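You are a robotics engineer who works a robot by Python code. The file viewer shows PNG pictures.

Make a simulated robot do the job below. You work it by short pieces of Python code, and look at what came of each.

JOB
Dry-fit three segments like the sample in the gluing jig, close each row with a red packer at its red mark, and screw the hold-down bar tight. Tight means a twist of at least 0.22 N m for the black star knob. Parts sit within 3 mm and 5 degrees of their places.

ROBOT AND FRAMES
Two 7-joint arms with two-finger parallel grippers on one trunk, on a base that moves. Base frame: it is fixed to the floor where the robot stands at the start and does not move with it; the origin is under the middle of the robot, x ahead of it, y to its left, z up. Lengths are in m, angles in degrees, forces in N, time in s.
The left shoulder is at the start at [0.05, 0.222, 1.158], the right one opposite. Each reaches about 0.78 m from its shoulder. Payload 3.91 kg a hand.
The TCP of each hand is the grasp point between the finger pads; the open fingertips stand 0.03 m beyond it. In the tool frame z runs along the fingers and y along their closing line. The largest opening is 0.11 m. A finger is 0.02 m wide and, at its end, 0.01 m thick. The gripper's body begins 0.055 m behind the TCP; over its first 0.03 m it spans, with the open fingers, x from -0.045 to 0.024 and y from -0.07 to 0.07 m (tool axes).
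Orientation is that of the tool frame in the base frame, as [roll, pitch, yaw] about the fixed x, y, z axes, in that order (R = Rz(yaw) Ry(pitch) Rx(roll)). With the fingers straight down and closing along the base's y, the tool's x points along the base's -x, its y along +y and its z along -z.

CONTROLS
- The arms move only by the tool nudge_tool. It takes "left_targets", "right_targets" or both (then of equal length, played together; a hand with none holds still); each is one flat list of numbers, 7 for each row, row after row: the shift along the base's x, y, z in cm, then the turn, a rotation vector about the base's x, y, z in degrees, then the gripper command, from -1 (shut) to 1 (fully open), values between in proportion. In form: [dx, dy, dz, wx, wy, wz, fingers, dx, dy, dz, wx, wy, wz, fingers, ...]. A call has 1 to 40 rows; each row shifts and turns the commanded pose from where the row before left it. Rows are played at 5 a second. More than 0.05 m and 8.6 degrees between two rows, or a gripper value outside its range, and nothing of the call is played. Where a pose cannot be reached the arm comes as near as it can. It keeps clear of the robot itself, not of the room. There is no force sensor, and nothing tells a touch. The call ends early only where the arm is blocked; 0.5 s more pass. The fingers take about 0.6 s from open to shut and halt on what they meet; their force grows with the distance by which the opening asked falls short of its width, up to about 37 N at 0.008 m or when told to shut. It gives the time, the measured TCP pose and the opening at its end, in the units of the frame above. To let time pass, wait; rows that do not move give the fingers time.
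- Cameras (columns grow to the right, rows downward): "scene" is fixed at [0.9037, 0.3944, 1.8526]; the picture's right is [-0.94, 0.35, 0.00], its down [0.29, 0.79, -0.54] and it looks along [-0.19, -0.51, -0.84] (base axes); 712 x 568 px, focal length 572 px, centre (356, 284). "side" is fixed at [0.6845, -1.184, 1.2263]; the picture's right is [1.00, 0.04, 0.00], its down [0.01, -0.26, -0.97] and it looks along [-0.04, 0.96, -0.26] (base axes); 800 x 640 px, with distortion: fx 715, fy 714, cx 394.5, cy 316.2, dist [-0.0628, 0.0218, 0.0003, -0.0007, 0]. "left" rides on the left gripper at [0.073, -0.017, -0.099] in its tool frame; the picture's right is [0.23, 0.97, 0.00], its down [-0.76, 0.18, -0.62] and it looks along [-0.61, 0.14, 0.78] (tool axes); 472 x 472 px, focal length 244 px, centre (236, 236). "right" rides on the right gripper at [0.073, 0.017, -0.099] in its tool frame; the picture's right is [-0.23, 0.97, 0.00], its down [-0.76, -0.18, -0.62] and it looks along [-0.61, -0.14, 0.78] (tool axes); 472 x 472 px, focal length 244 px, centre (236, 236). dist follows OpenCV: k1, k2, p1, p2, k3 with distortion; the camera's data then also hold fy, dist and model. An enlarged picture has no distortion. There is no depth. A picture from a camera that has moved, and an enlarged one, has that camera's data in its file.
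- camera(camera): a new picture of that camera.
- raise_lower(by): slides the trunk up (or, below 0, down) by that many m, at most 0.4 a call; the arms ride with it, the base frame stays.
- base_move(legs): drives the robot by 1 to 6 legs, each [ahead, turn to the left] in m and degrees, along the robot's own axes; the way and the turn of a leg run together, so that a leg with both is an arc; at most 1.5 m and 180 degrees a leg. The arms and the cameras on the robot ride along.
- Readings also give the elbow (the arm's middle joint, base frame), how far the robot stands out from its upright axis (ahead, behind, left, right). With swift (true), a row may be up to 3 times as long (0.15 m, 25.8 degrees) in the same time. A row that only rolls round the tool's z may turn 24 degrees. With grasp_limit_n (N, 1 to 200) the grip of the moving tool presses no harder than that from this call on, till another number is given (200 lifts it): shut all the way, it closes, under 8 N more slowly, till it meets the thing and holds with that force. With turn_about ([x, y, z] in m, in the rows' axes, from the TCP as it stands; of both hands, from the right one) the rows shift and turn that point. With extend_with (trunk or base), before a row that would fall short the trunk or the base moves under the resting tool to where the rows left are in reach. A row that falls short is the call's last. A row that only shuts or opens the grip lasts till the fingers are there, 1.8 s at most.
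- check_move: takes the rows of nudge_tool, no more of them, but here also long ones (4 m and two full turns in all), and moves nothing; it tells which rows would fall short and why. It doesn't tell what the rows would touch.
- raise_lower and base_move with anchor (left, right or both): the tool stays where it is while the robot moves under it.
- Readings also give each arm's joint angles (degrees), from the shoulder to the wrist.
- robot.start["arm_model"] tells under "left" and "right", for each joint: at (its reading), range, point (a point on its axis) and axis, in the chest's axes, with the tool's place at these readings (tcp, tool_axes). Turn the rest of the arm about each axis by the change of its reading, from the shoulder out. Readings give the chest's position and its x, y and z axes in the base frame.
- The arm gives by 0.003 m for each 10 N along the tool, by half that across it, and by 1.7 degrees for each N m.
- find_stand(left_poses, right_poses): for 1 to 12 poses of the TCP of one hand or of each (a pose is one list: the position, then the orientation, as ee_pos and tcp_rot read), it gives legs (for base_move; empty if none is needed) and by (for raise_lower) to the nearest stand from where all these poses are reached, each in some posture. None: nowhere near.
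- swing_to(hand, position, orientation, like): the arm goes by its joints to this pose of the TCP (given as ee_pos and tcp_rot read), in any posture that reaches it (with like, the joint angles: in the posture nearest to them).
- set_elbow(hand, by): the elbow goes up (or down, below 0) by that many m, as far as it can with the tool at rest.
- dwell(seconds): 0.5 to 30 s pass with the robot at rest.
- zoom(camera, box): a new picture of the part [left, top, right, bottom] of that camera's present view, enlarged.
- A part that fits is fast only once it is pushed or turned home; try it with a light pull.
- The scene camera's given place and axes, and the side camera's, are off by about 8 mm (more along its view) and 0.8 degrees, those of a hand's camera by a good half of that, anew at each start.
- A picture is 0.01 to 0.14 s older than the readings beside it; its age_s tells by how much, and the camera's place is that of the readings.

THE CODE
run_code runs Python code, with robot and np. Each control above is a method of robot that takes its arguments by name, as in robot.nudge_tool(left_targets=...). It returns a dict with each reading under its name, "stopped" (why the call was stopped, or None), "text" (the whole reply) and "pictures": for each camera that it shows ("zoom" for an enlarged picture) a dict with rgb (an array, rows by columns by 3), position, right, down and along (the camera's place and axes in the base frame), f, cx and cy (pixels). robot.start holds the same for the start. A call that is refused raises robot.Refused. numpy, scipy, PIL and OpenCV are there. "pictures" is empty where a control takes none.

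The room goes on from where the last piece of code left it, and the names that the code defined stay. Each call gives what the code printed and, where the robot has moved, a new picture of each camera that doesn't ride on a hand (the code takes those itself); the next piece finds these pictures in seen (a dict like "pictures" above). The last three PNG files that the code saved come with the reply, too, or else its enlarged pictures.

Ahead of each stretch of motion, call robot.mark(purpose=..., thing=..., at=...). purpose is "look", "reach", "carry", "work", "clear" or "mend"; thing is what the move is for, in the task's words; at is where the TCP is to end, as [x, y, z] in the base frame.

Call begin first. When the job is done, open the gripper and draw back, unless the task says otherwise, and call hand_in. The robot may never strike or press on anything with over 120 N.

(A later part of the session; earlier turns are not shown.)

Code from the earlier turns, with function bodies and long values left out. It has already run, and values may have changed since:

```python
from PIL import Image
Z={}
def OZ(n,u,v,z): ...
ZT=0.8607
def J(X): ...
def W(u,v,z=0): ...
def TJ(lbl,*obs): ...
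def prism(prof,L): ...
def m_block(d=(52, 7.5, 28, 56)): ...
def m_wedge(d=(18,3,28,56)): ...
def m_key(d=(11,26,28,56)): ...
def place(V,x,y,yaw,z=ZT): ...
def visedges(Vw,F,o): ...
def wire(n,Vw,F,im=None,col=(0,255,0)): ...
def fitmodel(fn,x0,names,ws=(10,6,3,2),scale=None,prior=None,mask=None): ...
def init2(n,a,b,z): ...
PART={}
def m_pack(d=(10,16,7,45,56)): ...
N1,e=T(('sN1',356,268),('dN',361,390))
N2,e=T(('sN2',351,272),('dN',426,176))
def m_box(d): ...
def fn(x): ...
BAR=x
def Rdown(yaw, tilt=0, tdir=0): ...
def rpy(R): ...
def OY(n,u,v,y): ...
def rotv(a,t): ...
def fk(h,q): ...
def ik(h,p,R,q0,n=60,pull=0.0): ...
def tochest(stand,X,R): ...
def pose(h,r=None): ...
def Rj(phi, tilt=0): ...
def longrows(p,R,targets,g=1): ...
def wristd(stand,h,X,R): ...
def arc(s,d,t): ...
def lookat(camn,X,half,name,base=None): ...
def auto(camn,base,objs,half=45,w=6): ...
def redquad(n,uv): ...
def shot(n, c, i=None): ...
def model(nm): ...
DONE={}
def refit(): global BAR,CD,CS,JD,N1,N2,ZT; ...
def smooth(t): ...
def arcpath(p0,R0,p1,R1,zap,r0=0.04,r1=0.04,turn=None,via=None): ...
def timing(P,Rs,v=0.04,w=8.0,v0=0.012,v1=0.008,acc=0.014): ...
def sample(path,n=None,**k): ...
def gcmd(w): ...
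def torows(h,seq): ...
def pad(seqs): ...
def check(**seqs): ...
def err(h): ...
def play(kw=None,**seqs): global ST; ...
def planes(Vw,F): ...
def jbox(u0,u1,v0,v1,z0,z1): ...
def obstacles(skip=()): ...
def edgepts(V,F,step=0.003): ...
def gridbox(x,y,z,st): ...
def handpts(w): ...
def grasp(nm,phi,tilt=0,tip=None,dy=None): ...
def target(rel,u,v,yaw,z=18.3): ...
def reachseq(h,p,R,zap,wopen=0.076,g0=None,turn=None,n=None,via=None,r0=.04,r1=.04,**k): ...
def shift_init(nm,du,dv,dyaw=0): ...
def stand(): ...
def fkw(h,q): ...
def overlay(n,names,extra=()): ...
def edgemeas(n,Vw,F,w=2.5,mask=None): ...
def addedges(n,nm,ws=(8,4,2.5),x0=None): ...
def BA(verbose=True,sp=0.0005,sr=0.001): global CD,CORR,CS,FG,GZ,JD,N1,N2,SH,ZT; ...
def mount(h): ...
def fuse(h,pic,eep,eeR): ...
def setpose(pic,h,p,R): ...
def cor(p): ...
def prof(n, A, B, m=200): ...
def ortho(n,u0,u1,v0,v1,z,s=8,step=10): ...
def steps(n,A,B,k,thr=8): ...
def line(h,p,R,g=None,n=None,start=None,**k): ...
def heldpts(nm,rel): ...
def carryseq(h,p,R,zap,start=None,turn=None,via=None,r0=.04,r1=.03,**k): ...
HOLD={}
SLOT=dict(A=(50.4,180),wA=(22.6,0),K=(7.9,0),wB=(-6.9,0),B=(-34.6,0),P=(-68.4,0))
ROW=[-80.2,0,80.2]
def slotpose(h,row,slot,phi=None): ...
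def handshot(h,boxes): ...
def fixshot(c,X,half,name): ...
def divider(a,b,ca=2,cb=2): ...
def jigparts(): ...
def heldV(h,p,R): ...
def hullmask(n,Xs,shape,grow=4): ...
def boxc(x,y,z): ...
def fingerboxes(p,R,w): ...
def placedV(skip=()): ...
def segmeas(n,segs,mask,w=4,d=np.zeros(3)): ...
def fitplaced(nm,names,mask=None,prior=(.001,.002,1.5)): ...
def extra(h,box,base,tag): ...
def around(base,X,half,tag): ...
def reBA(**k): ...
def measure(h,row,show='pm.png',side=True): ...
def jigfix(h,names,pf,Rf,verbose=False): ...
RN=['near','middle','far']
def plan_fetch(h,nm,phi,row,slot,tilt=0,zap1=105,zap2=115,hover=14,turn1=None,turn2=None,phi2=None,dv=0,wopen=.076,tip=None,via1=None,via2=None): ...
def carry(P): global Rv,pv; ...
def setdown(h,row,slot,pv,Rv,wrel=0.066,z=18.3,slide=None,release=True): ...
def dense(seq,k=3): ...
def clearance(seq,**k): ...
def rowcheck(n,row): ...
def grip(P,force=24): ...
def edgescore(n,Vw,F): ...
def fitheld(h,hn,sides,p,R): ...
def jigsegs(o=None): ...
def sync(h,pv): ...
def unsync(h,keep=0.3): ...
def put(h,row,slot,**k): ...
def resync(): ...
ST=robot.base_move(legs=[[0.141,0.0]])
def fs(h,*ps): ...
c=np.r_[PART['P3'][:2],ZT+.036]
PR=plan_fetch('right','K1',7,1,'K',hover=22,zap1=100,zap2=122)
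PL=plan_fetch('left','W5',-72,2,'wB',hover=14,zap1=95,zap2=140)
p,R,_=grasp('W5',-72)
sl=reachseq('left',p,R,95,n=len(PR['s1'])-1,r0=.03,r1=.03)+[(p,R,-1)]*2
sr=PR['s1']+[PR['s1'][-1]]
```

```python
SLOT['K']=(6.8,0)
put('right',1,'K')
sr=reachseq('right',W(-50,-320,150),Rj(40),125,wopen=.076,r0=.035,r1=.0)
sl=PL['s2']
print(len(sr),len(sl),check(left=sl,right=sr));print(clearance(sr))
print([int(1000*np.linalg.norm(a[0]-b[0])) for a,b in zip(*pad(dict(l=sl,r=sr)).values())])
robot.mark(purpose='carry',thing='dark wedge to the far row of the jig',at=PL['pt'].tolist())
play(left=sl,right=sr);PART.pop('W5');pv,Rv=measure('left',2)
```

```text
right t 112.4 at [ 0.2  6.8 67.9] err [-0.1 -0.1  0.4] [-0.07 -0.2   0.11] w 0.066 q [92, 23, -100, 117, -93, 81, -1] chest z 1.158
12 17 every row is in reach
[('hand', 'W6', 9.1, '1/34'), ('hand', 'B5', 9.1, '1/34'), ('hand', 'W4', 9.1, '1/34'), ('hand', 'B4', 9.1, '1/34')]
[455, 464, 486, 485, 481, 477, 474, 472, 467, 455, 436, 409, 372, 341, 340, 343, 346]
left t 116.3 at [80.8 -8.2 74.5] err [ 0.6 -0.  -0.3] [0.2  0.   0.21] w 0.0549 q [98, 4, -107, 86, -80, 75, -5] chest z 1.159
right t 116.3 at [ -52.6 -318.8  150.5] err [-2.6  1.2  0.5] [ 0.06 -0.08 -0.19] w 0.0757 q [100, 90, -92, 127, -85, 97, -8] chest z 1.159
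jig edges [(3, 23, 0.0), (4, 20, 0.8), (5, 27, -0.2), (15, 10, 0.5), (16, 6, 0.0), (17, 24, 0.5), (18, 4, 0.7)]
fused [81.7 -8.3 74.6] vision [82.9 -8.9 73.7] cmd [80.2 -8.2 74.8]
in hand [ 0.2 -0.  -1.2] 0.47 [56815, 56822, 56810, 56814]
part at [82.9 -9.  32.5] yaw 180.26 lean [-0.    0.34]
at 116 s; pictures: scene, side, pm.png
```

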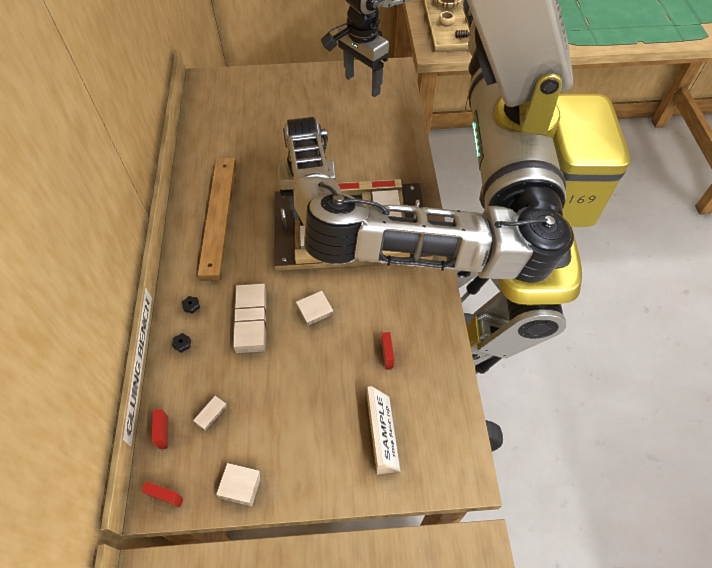

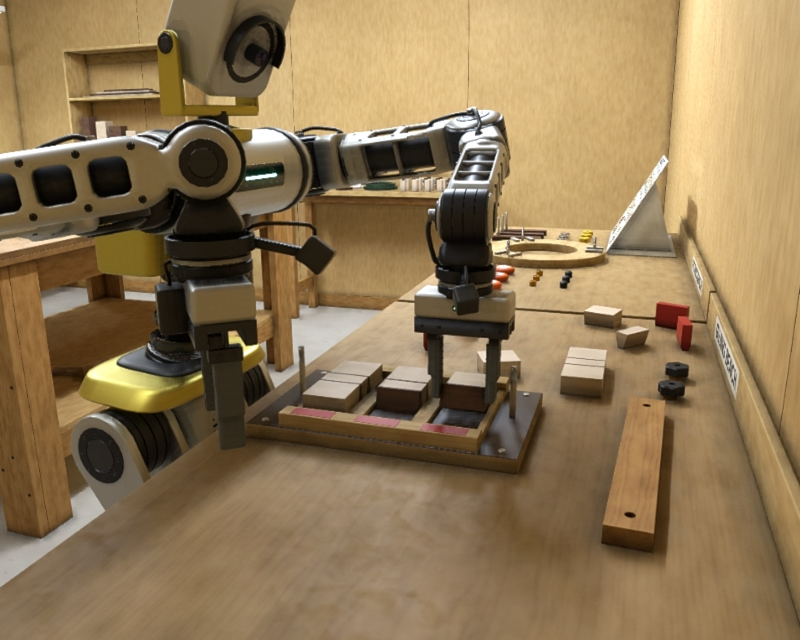

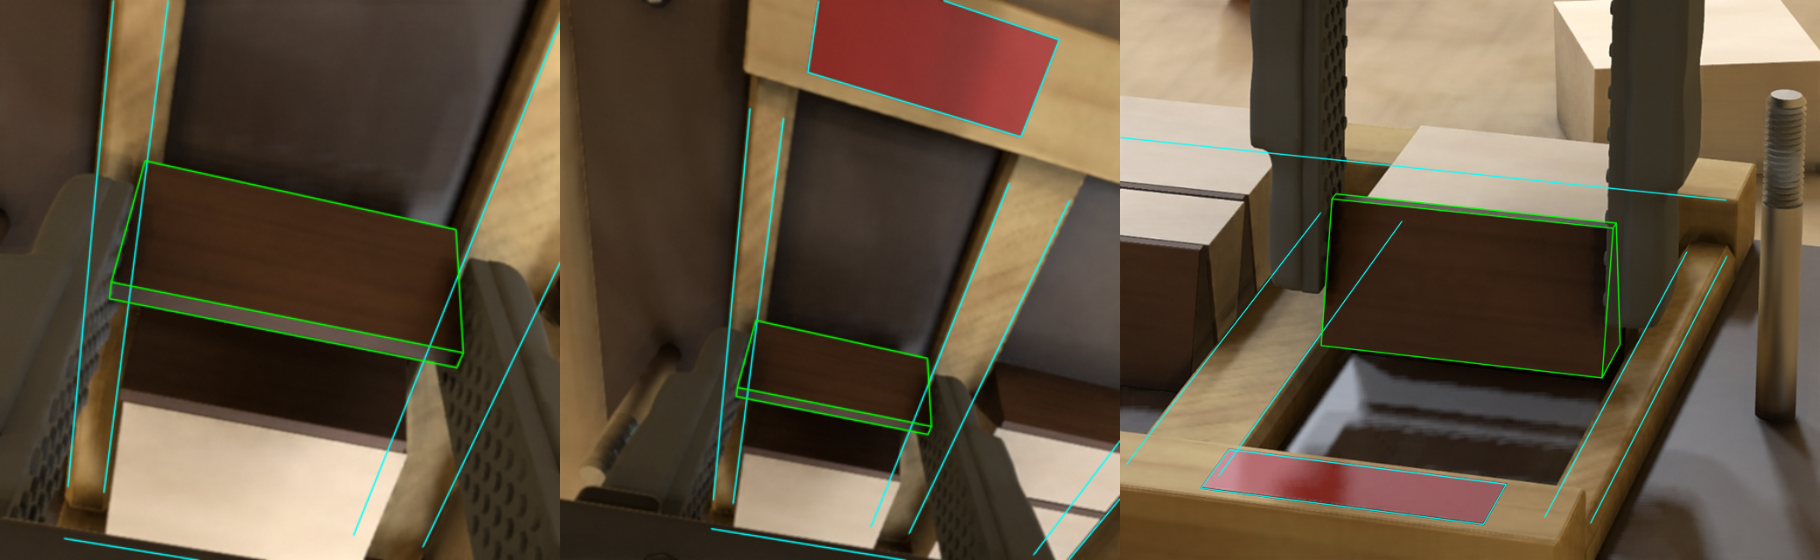

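```python
SLOT['wB']=(-8.6,0)
put('left',2,'wB')
SLOT['B']=(-37.6,0)
P=plan_fetch('left','B1',-67,1,'B',hover=22,zap1=105,zap2=120)
if P['ok']>3:
    grip(P)
    n=fixshot('scene',W(40,5,30),52,'sc');Image.fromarray(Z[n]['rgb']).save('p2.png');rowcheck(n,1)
    carry(P)
```

```text
left t 117.3 at [ 78.8 -10.3  60.4] err [-1.4 -1.6  0.9] [-0.07  0.   -0.09] w 0.066 q [97, 4, -108, 86, -82, 73, -5] chest z 1.159
B1 11 12 every row is in reach
  [('hand', 'W5', 3.1, '1/28'), ('hand', 'W3', 7.3, '1/28'), ('hand', 'K1', 7.3, '1/28')] 
  [('load', 'W3', 8.2, '34/34'), ('load', 'K1', 8.3, '34/34'), ('load', 'f-', 13.4, '32/34')]
left t 121.0 at [ 85.  210.3  43. ] err [-0.7  0.7  0.5] [-0.26  0.11  0.07] w 0.0551 q [101, 43, -117, 112, -90, 69, 5] chest z 1.1586
row 1 v edges [[(-6.2, 42), (19.7, -43), (23.8, 40)], [(-6.2, 42), (19.7, -44), (23.8, 44)]]
   u edges [[(-29.1, -45), (-27.0, -32), (-24.8, 16), (29.0, 57), (30.8, 20)], [(-29.5, -22), (-27.7, 85), (28.6, -113), (30.9, 17)], [(-28.1, 89), (28.2, -118), (35.3, 16)]]
left t 123.9 at [ -1.9 -39.   83.6] err [-1.9  0.6  0.8] [-0.2   0.1   0.01] w 0.0551 q [101, -2, -106, 97, -80, 73, 10] chest z 1.1578
jig edges [(3, 19, -0.3), (7, 5, 0.0), (9, 11, 0.5), (10, 7, 0.2), (11, 23, 0.3), (12, 7, 0.3), (13, 24, 0.2), (14, 7, -0.0), (15, 12, 0.3), (16, 6, -0.0), (17, 13, -0.0)]
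fused [ -1.3 -39.7  83.5] vision [  0.3 -39.7  82.2] cmd [  0.  -39.6  82.8]
in hand [ 1.  0. -1.] -0.14 [68290, 68289, 68291, 68301]
part at [  0.2 -38.9  40.7] yaw 0.08 lean [0.1  0.13]
at 124 s; pictures: scene, side, p2.png, pm.png
```

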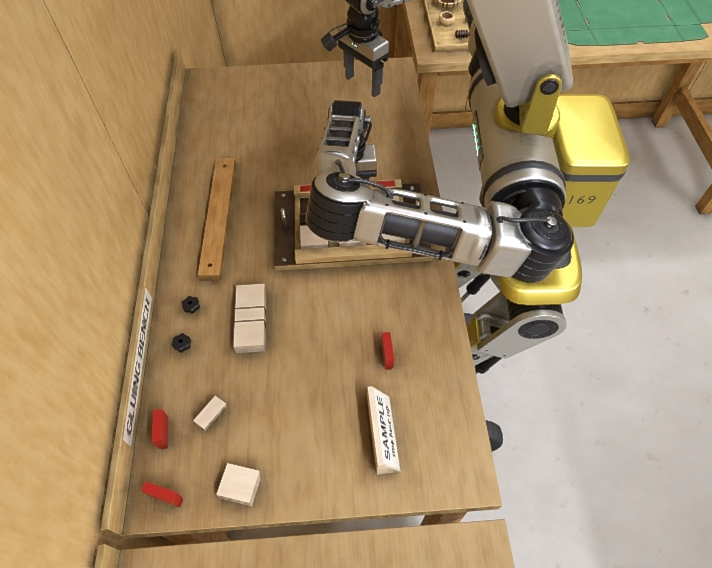

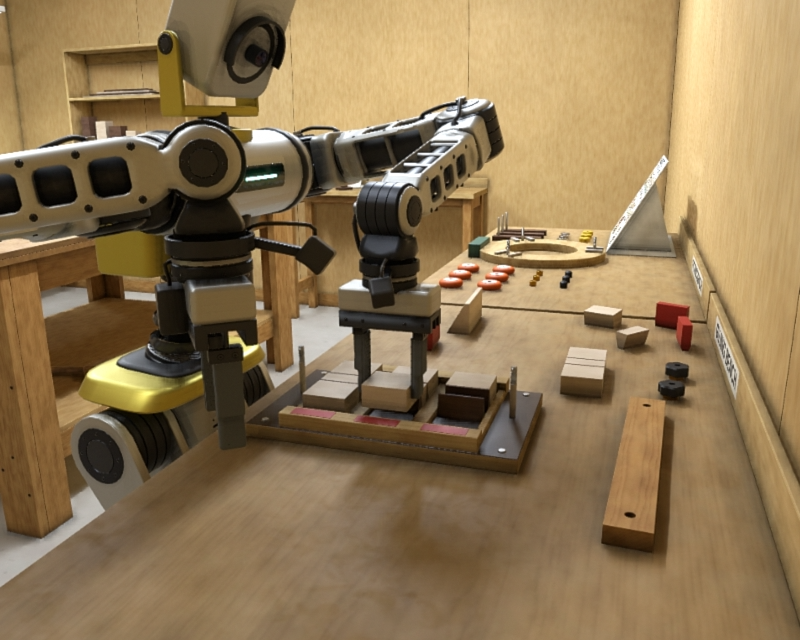

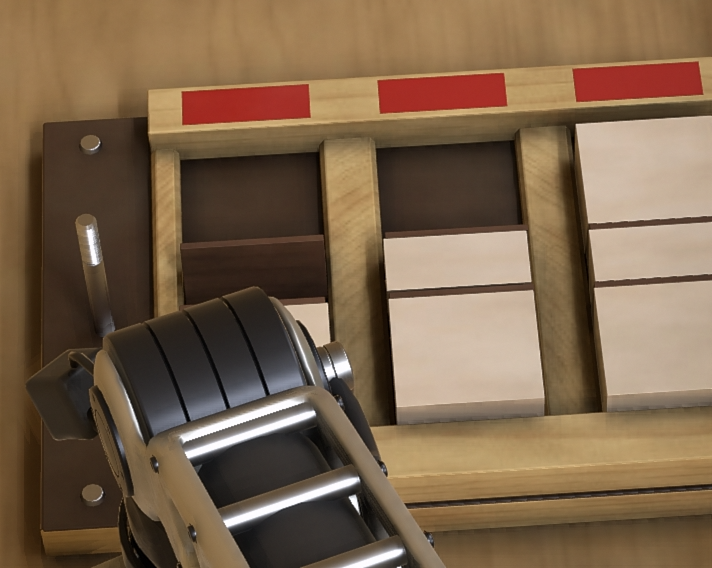

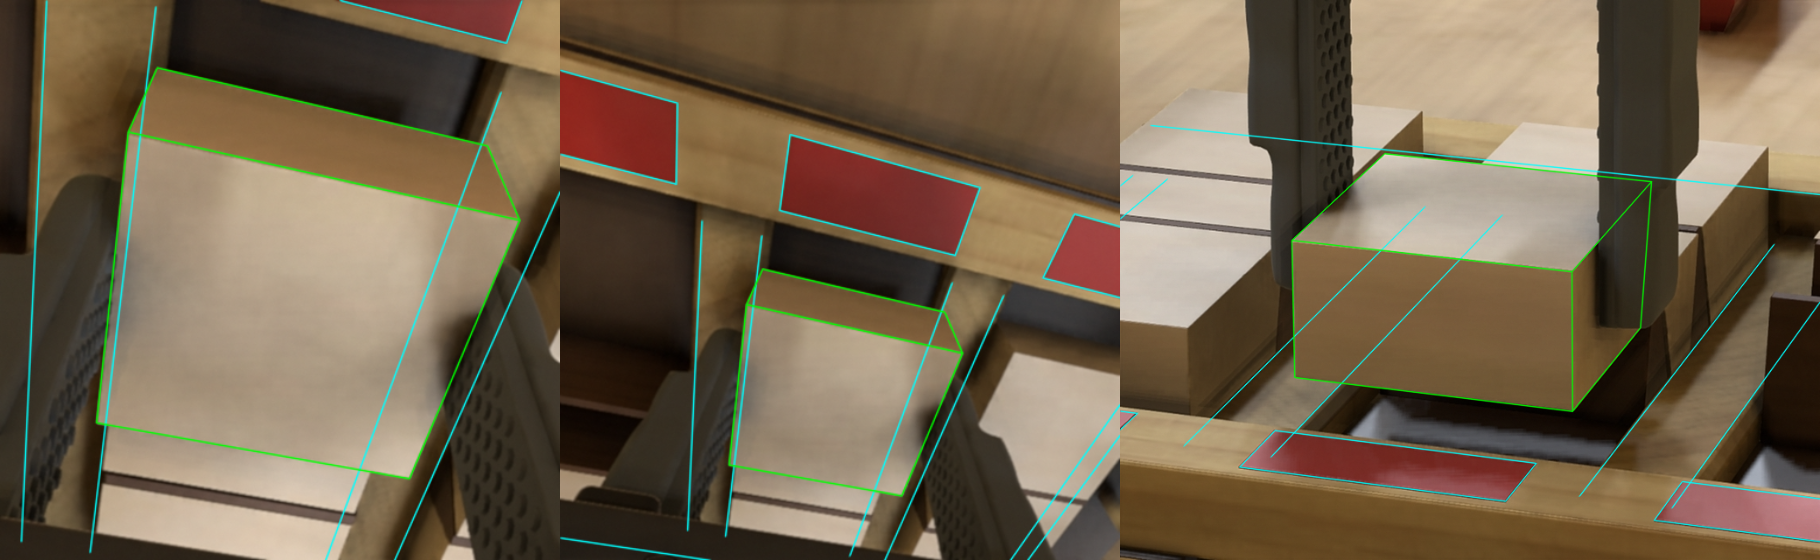

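```python
SLOT['B']=(-37.4,0)
put('left',1,'B',slide=4.2)
for nm,v in dict(B5=50.6,W6=22.9,K1=8.3,W3=-6.2,B1=-33.6).items():
    c=W(ROW[1],v,18);PART[nm][:2]=c[:2]
SLOT['K']=(6.5,0)
P=plan_fetch('left','K3',-39,2,'K',hover=22,zap1=128,zap2=150)
if P['ok']>3:
    grip(P)
    n=fixshot('scene',W(40,5,30),52,'sc');Image.fromarray(Z[n]['rgb']).save('p2.png');rowcheck(n,1)
    print([steps(n,(80+du,-20,46),(80+du,30,46),1,5) for du in(-15,15)])
    carry(P)
```

```text
left t 125.6 at [ -1.1 -33.9  60.7] err [-1.1  0.2  1. ] [-0.06  0.1   0.01] w 0.0658 q [99, -1, -108, 98, -83, 71, 11] chest z 1.1578
K3 20 17 every row is in reach
  [('hand', 'B1', 4.8, '1/55'), ('hand', 'B2', 9.0, '1/55'), ('hand', 'K3', 10.0, '51/55')] 
  [('load', 'W5', 6.3, '49/49'), ('load', 'W4', 6.9, '49/49'), ('load', 'B4', 7.4, '49/49')]
left t 131.5 at [275.5 411.9  47.3] err [-0.8 -0.6 -1.5] [ 0.13  0.15 -0.21] w 0.0549 q [92, 40, -111, 47, -75, 77, -30] chest z 1.1604
row 1 v edges [[(-60.0, 47), (-7.7, -42), (-4.7, 41), (21.2, -40), (24.6, 39)], [(-60.0, 50), (-7.7, -42), (-4.3, 41), (21.6, -41), (24.6, 43)]]
   u edges [[(-29.3, -29), (-27.5, 93), (28.8, -116)], [(-29.5, -18), (-27.7, 86), (28.6, -115)], [(-28.1, 89), (28.2, -120), (35.3, 18)]]
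[[(-10.2, 26), (-7.2, -22), (20.9, 47), (24.0, 107)], [(-10.1, 23), (-7.1, -20), (20.9, 43), (24.0, 106)]]
left t 135.3 at [78.9  5.9 90.1] err [-1.3 -0.6  1. ] [-0.1  -0.2  -0.09] w 0.0549 q [101, 7, -107, 90, -79, 75, -5] chest z 1.159
jig edges [(3, 4, -1.6), (4, 27, 0.5), (5, 38, -0.2), (6, 7, 0.2), (16, 3, 0.0), (17, 18, -0.0)]
fused [79.8  6.2 90.1] vision [80.2  6.4 90. ] cmd [80.2  6.5 89.1]
in hand [-0.7  0.1 -1. ] 0.04 [55596, 55602, 55595, 55609]
part at [80.3  7.  42.2] yaw -0.12 lean [-0.18  0.22]
at 135 s; pictures: scene, side, p2.png, pm.png
```

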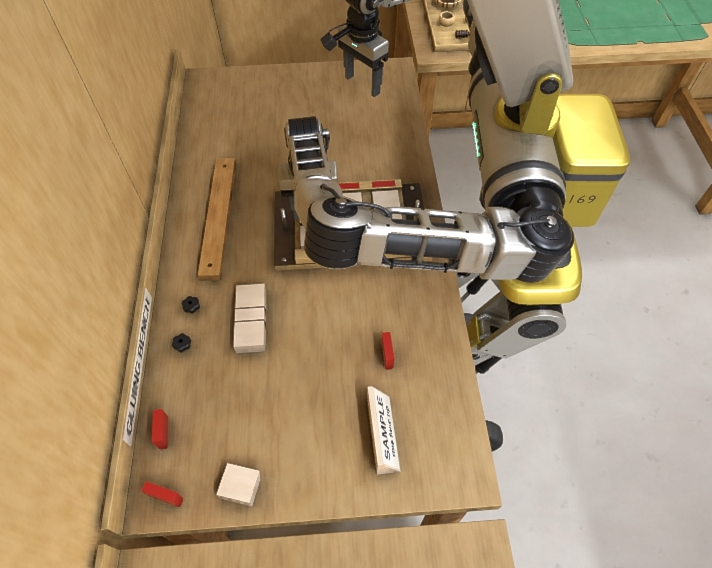

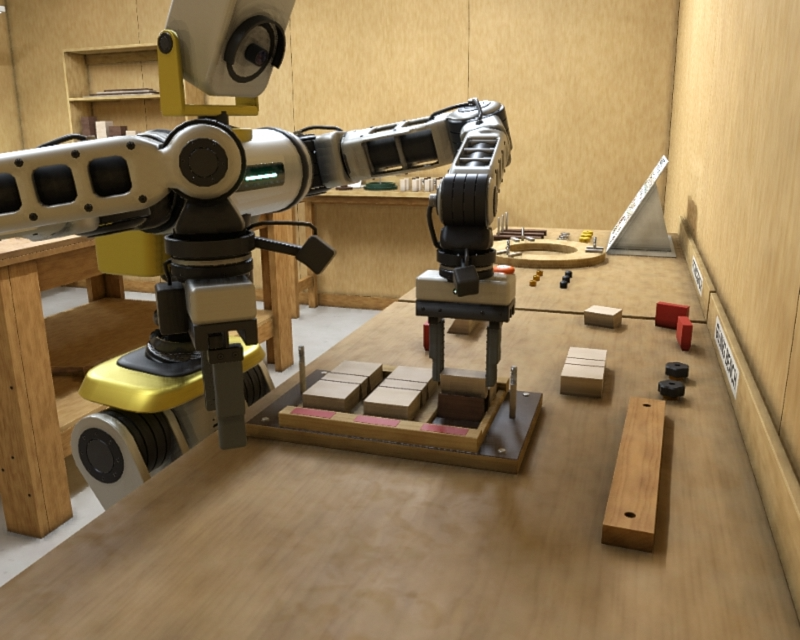

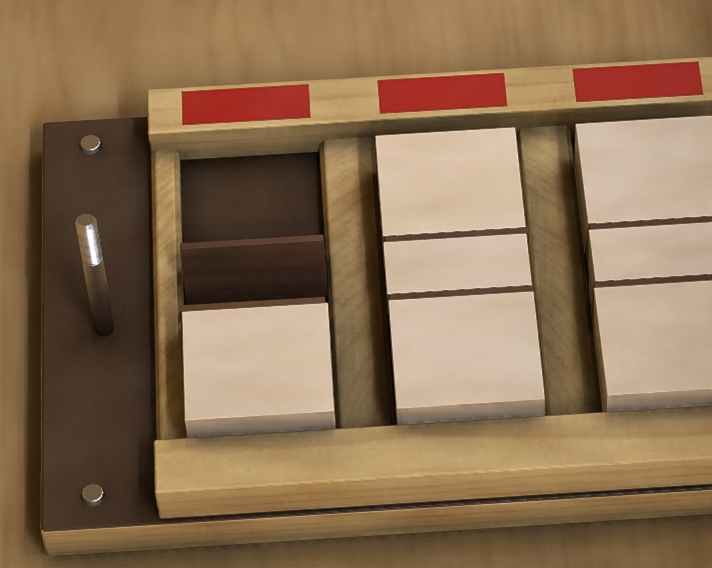

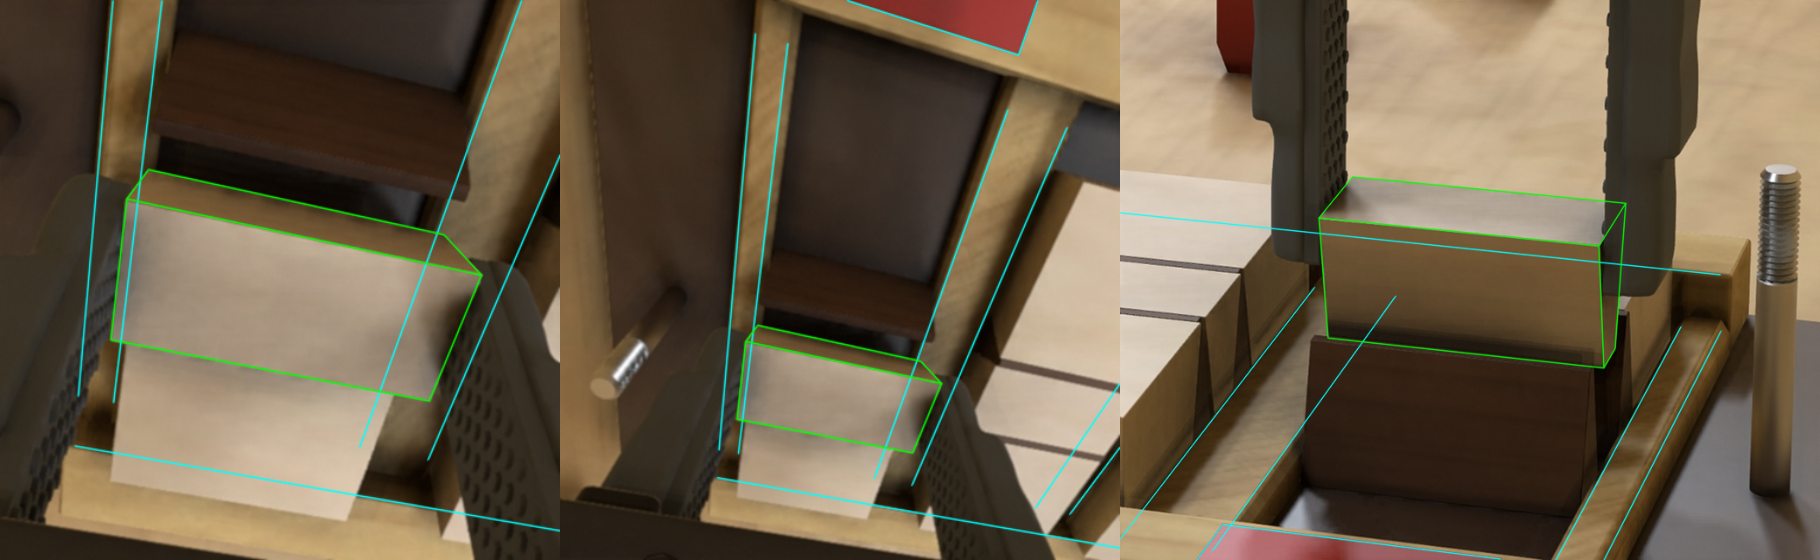

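```python
SLOT['K']=(6.9,0)
put('left',2,'K')
SLOT['B']=(-38.0,0)
P=plan_fetch('left','B6',73,2,'B',hover=22,zap1=135,zap2=142,turn1=163,turn2=-163)
```

```text
left t 136.6 at [80.8  6.1 65.5] err [ 0.5 -0.  -0.5] [ 0.36  0.1  -0.19] w 0.0658 q [99, 6, -109, 89, -81, 73, -5] chest z 1.159
B6 27 26 every row is in reach
  [('hand', 'T2', 6.7, '1/76'), ('hand', 'W5', 8.0, '1/76'), ('hand', 'K3', 8.0, '1/76')] 
  [('load', 'W5', 7.6, '76/76'), ('load', 'K3', 8.3, '76/76'), ('load', 'f-', 13.0, '74/76')]
at 137 s; pictures: scene, side
```

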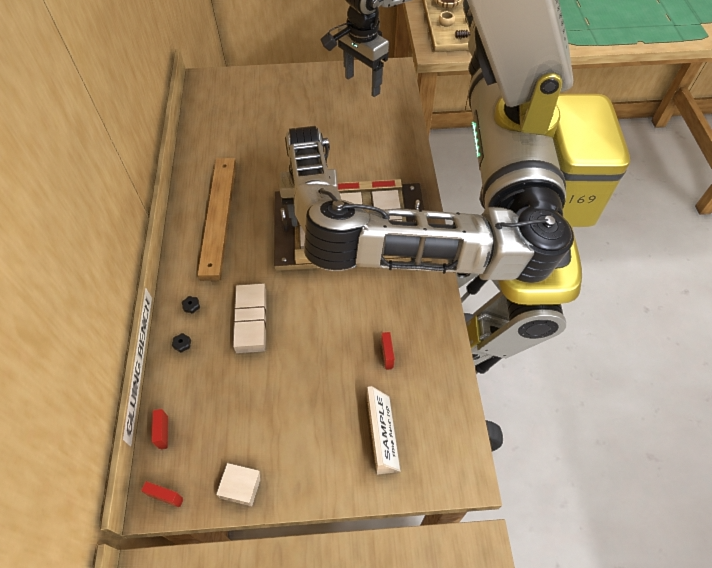

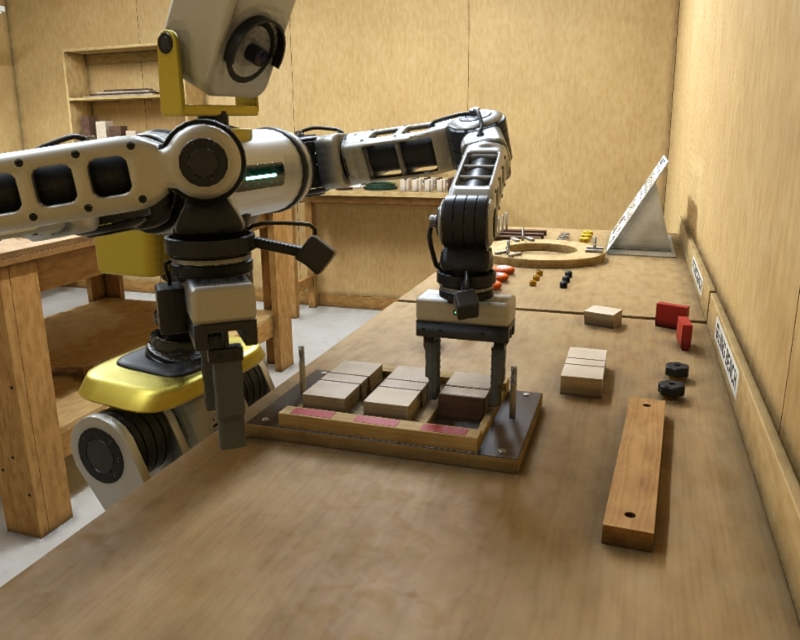

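```python
grip(P)
n=fixshot('scene',W(40,5,30),52,'sc');Image.fromarray(Z[n]['rgb']).save('p2.png')
print([steps(n,(80+du,-20,46),(80+du,30,46),1,8) for du in(-15,15)])
print(check(left=P['s2']))
carry(P)
```

```text
left t 143.5 at [222.7 538.7  42. ] err [ 0.  -0.6 -0.5] [-0.04  0.22  0.17] w 0.0549 q [96, 54, -121, 49, -69, 73, 69] chest z 1.1617
[[(-10.4, 28), (-8.0, -10), (-6.7, 128), (19.3, -134), (21.0, 22), (24.0, 110)], [(-10.2, 25), (-6.7, 119), (19.3, -126), (20.9, 18), (24.0, 108)]]
every row is in reach
left t 149.2 at [ 80.8 -40.2  83.7] err [ 0.6 -0.2  0.9] [0.1  0.1  0.01] w 0.0549 q [98, -1, -106, 80, -78, 76, -6] chest z 1.1601
jig edges [(4, 3, 0.8), (5, 15, 0.0), (11, 4, 0.2), (13, 10, 0.5), (14, 7, 0.2), (15, 24, 0.4), (16, 6, 0.1), (17, 24, 0.3), (18, 6, 0.2)]
fused [ 81.2 -39.5  83.8] vision [ 81.6 -39.3  83.6] cmd [ 80.2 -40.   82.8]
in hand [-2.5  0.1 -0.6] 0.06 [71209, 71209, 71209, 71207]
part at [ 81.5 -34.8  41.7] yaw 0.02 lean [0.08 0.01]
at 149 s; pictures: scene, side, p2.png, pm.png
```

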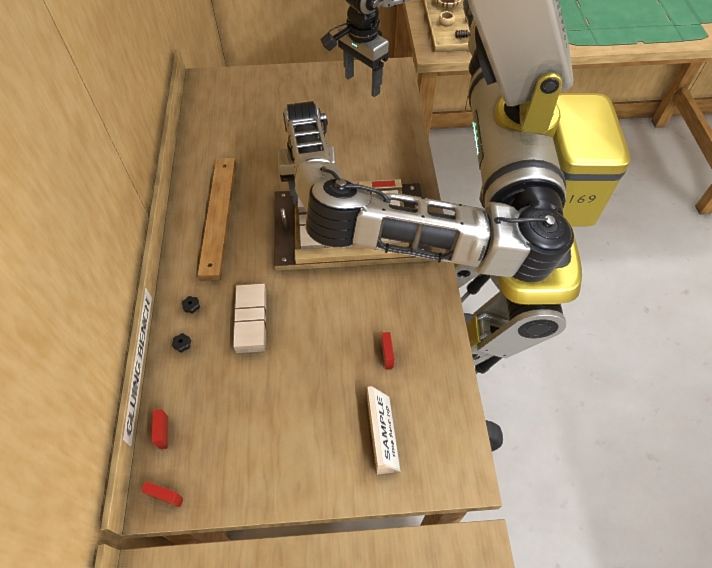

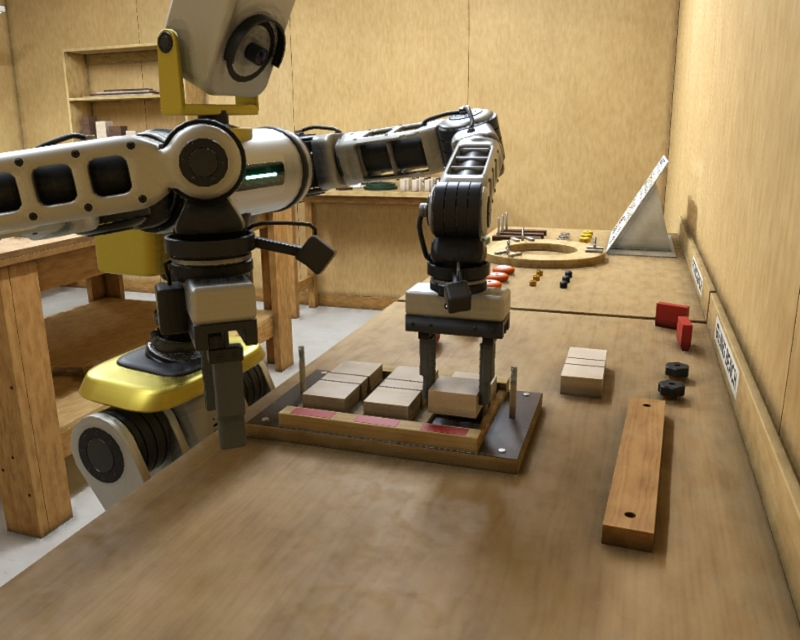

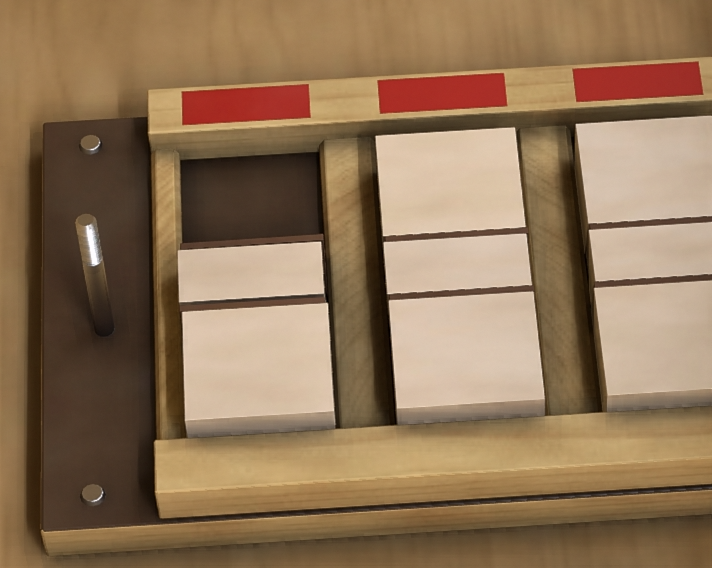

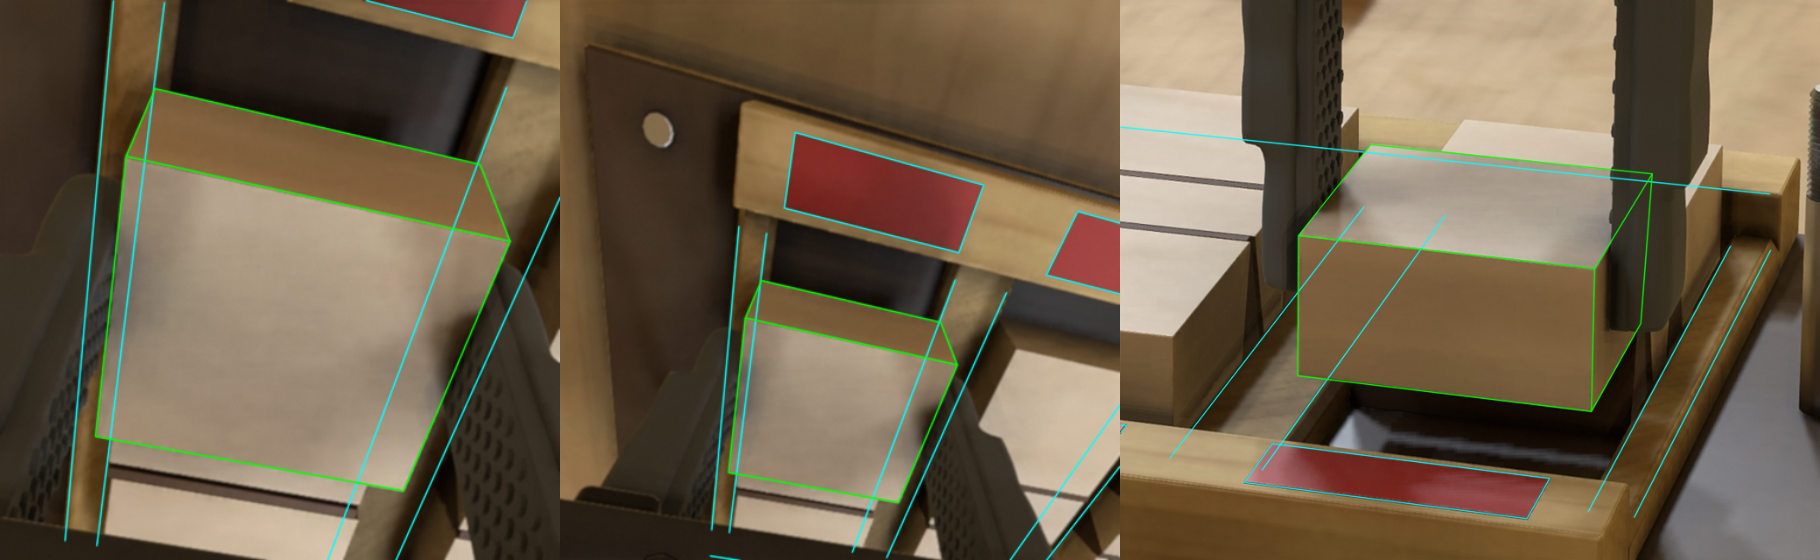

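```python
SLOT['B']=(-37.6,0)
put('left',2,'B',slide=4.4)
for nm,v in dict(B4=50.6,W4=22.9,K3=8.3,W5=-6.2,B6=-33.6).items():
    c=W(ROW[2],v,18);PART[nm][:2]=c[:2]
def handpts(w):
    return np.concatenate([gridbox((-.01,.01),(s*w/2,s*(w/2+.01)),(0,.03),.004) for s in(1,-1)]+[gridbox((-.012,.012),(s*w/2,s*(w/2+.016)),(-.055,0),.006) for s in(1,-1)]+[gridbox((-.045,.024),(-.07,.07),(-.06,-.055),.007),gridbox((.055,.11),(-.04,.04),(-.13,-.085),.011),gridbox((-.07,-.045),(-.025,.025),(-.11,-.07),.012)])
_g=grasp
def grasp(nm,phi,tilt=0,tip=None,dy=None):
    p,R,rel=_g(nm,phi,tilt,tip,dy)
    if tilt:
        d=R[:,2]*[1,1,0];d=d/np.linalg.norm(d)*LEAD/1000;p=p+d;rel=(rel[0]-R.T@d,rel[1])
    return p,R,rel
LEAD=4;SLOT['P']=(-68.5,0)
P=plan_fetch('left','P2',5,2,'P',tilt=28,tip=31,hover=33,zap1=132,zap2=155)
old=HOLD['left'];HOLD['left']=('P2',P['rel']);pt,Rt=slotpose('left',2,'P');HOLD['left']=old
print(clearance([(pt,Rt,-1)]*2,skip=['P2'],w=.056));print(clearance(P['s1'],top=8))
```

```text
left t 150.9 at [ 80.  -38.3  59.2] err [-0.2 -0.6 -0.9] [0.04 0.   0.01] w 0.066 q [97, -2, -109, 80, -80, 73, -6] chest z 1.1605
P2 20 20 every row is in reach
  [('hand', 'B6', 4.1, '1/55'), ('hand', 'B1', 8.3, '1/55'), ('hand', 'P2', 10.0, '51/55')] 
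  [('load', 'B6', 5.3, '58/58'), ('load', 'T2', 13.5, '42/58'), ('load', 'f-', 15.3, '58/58')]
[('hand', 'B6', 2.4, '1/4'), ('hand', 'f-', 10.5, '1/4'), ('hand', 'B1', 14.2, '1/4'), ('hand', 'd2', 18.6, '1/4')]
[('hand', 'P2', -7.8, '57/58'), ('hand', 'B6', 4.1, '1/58'), ('hand', 'B1', 8.3, '1/58'), ('hand', 'T2', 10.0, '6/58'), ('hand', 'K3', 17.8, '2/58'), ('hand', 'K1', 17.9, '2/58'), ('hand', 'wall', 19.3, '49/58'), ('hand', 'W5', 20.4, '1/58')]
at 151 s; pictures: scene, side
```

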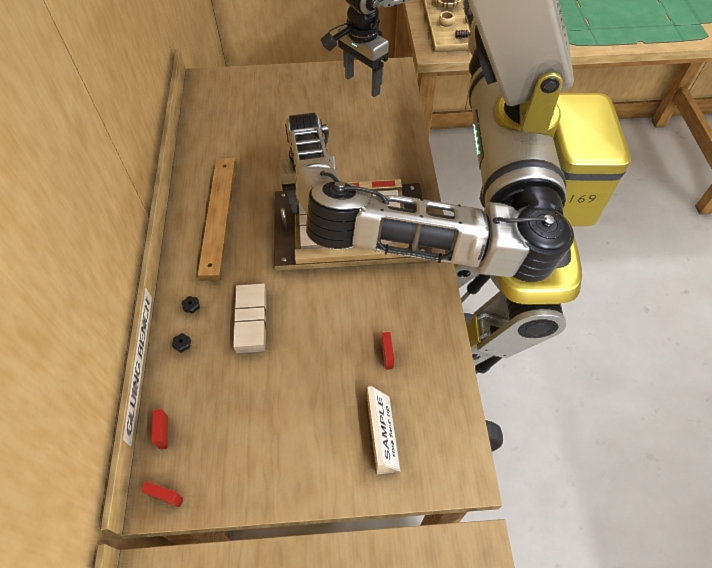

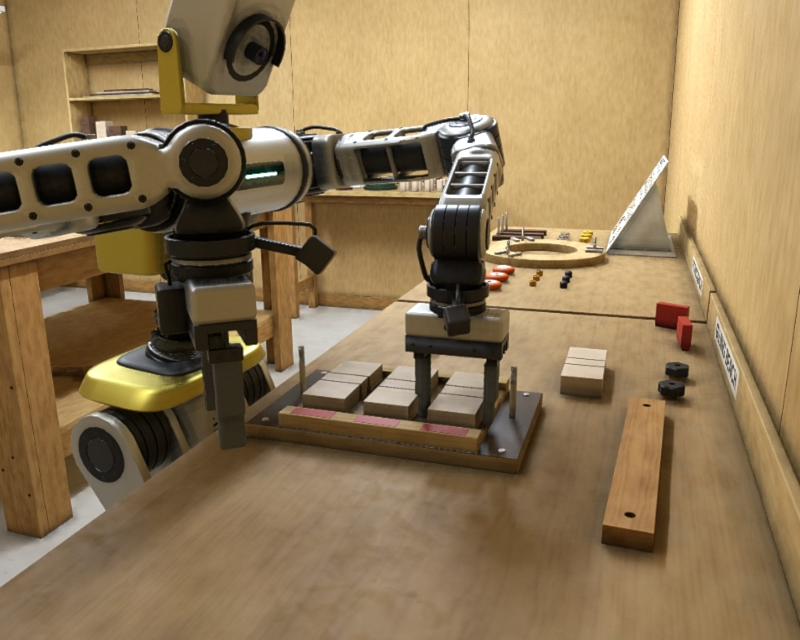

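```python
print('rail top',[J(OZ('sBar',u,v,ZT+.06)) for u,v in[(112,0),(131,0),(26,567),(47,567)]])
P=plan_fetch('left','P2',5,2,'P',tilt=28,tip=32.5,hover=33,zap1=132,zap2=158)
wallu=J(OZ('sBar',112,0,ZT+.06))[0]
if P['ok']>3 and wallu>420:
    grip(P)
    n=fixshot('scene',W(40,5,30),52,'sc');Image.fromarray(Z[n]['rgb']).save('p2.png');rowcheck(n,2)
    carry(P)
```

```text
rail top [array([ 422. , -210.5,   60. ]), array([ 411.3, -209.7,   60. ]), array([421.1, 167.5,  60. ]), array([411.1, 168.2,  60. ])]
P2 20 20 every row is in reach
  [('hand', 'B6', 4.1, '1/55'), ('hand', 'B1', 8.3, '1/55'), ('hand', 'P2', 10.0, '51/55')] 
  [('load', 'B6', 5.3, '58/58'), ('load', 'T2', 15.0, '41/58'), ('load', 'f-', 15.3, '58/58')]
left t 156.4 at [348.9 433.6  60.9] err [-1.4 -1.1  2. ] [-0.11  0.29  0.  ] w 0.0549 q [91, 44, -110, 52, -87, 49, 21] chest z 1.1587
row 2 v edges [[(-60.7, 47), (-8.5, -41), (-5.5, 40), (20.5, -41), (23.8, 39)], [(-60.7, 49), (-8.5, -41), (-5.5, 40), (20.5, -41), (23.8, 41)]]
   u edges [[(49.4, -46), (52.3, 119), (108.8, -100)], [(49.4, -34), (52.7, 111), (109.0, -96), (115.5, 15)], [(49.6, -37), (51.6, 110), (107.9, -105), (114.6, 30)]]
left t 160.9 at [ 78.8 -58.1 110.7] err [-1.4  0.3  0.5] [0.2  0.   0.21] w 0.0549 q [97, 13, -102, 95, -82, 51, -5] chest z 1.1592
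jig edges [(2, 3, -0.0), (11, 23, 0.2), (12, 7, 0.3), (13, 19, -0.0), (14, 5, -0.0), (15, 24, -0.0), (16, 6, -0.1), (17, 24, 0.2), (18, 6, -0.1)]
fused [ 79.1 -58.1 110.5] vision [ 80.  -58.2 109.2] cmd [ 80.2 -58.4 110.3]
in hand [-1.6 -0.   3.1] 1.16 [64637, 64637, 64633, 64628]
part at [ 80.1 -68.1  46.7] yaw 0.33 lean [-0.05  0.93]
at 161 s; pictures: scene, side, p2.png, pm.png
```

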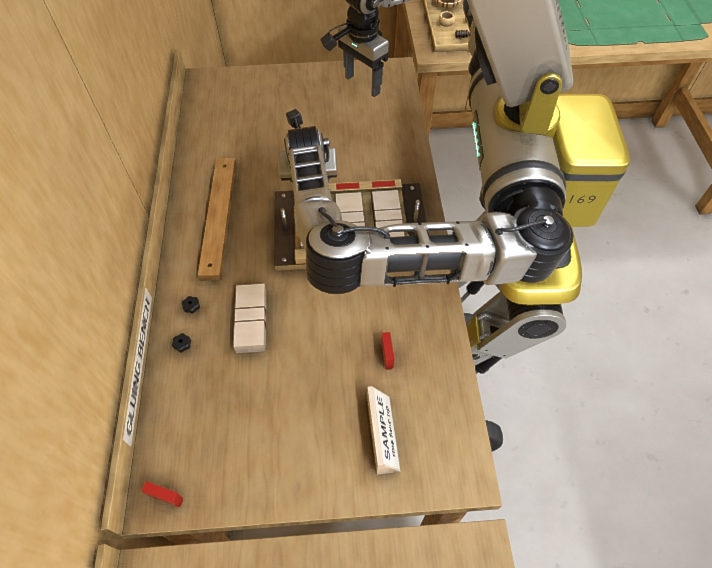

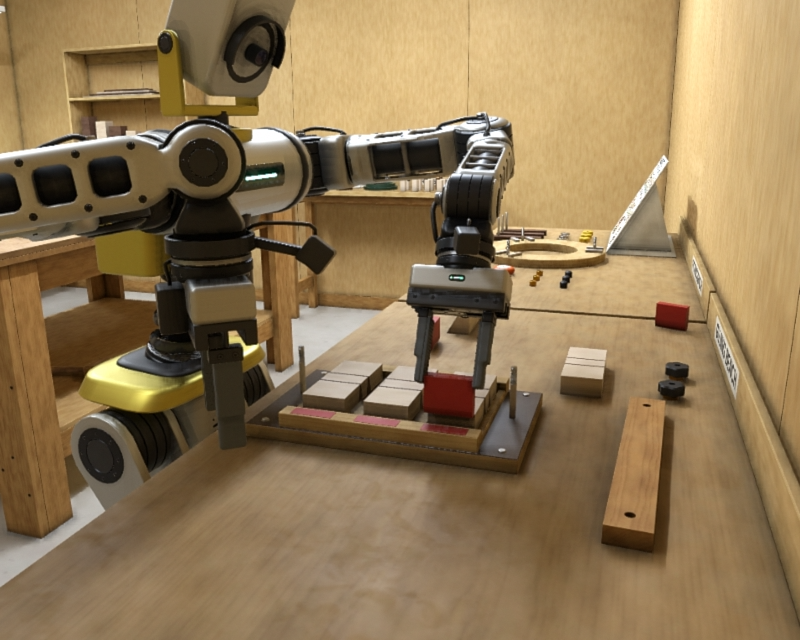

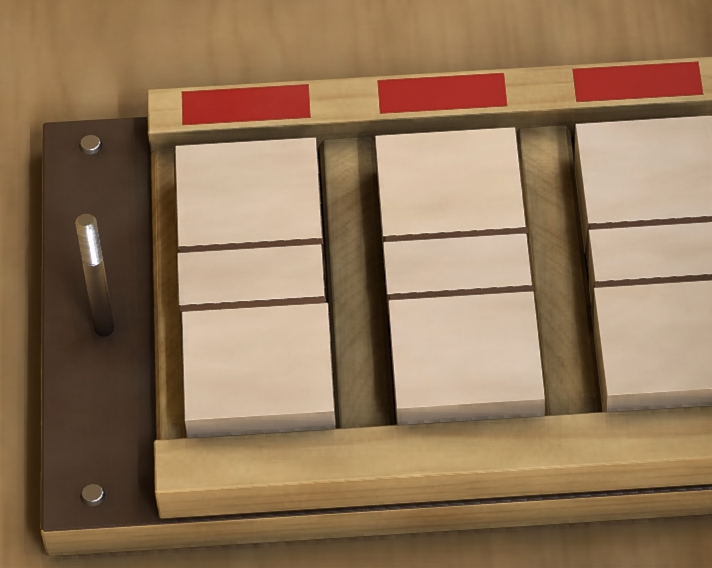

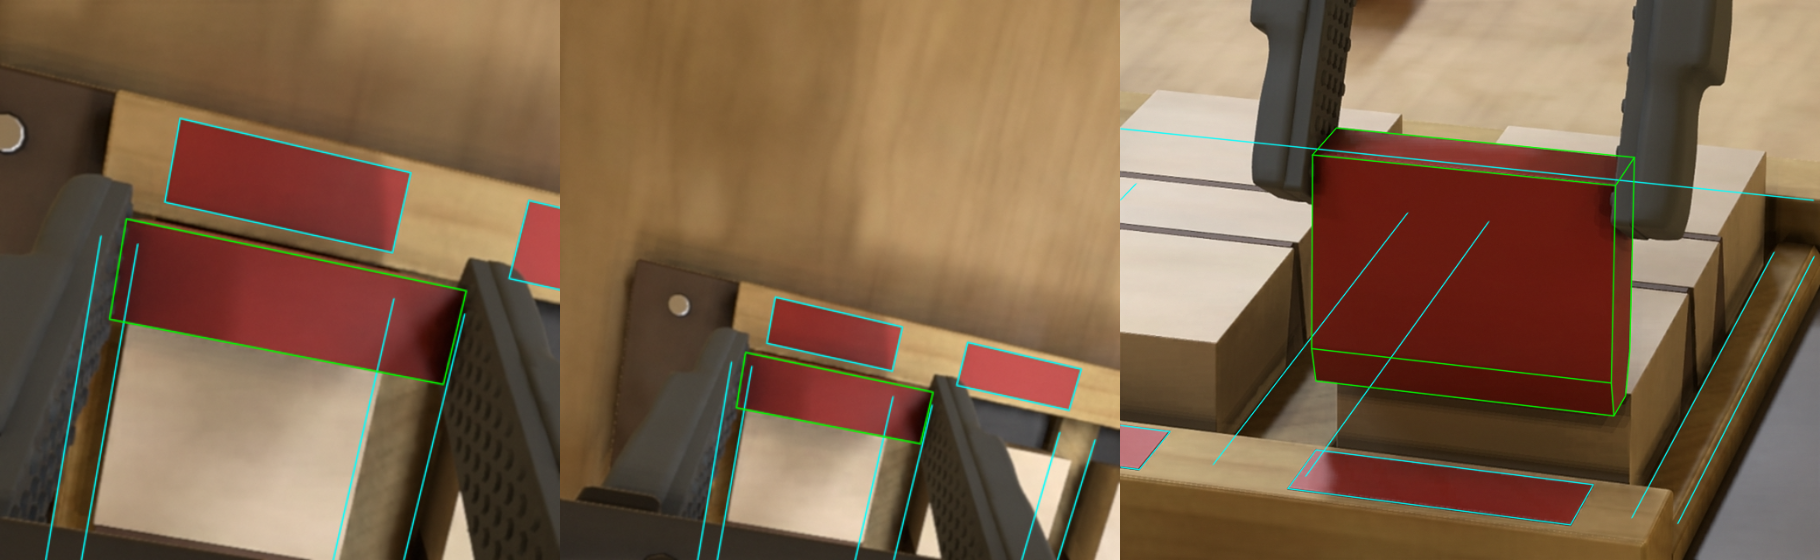

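```python
def press_packer(row,z=17.6):
    h='left';sync(h,pv);s=setdown(h,row,'P',pv,Rv,z=z,release=False);s+=[s[-1]]
    robot.mark(purpose='work',thing='red packer into the %s row at its red mark'%RN[row],at=s[-1][0].tolist());play(left=s)
    nm=HOLD[h][0];x=PART.pop(nm);r=measure(h,row);PART[nm]=x;return r
SLOT['P']=(-68.6,0)
pv,Rv=press_packer(2)
```

```text
left t 161.9 at [ 80.1 -61.1  82.3] err [-0.1 -1.3  2.1] [ 0.14 -0.09 -0.25] w 0.0549 q [94, 11, -104, 93, -84, 50, -6] chest z 1.1592
jig edges [(11, 20, 0.2), (13, 24, 0.0), (14, 7, 0.0), (15, 24, 0.2), (16, 6, 0.2), (17, 21, 0.3), (18, 6, 0.0)]
fused [ 80.4 -60.8  81.7] vision [ 80.9 -60.2  81.2] cmd [ 80.2 -59.7  80.2]
in hand [ 0.  0. -0.] -0.01 [55779, 55780, 55776, 55775]
part at [ 81.  -69.   18.6] yaw -0.24 lean [-0.09 -0.07]
at 162 s; pictures: scene, side, pm.png
```

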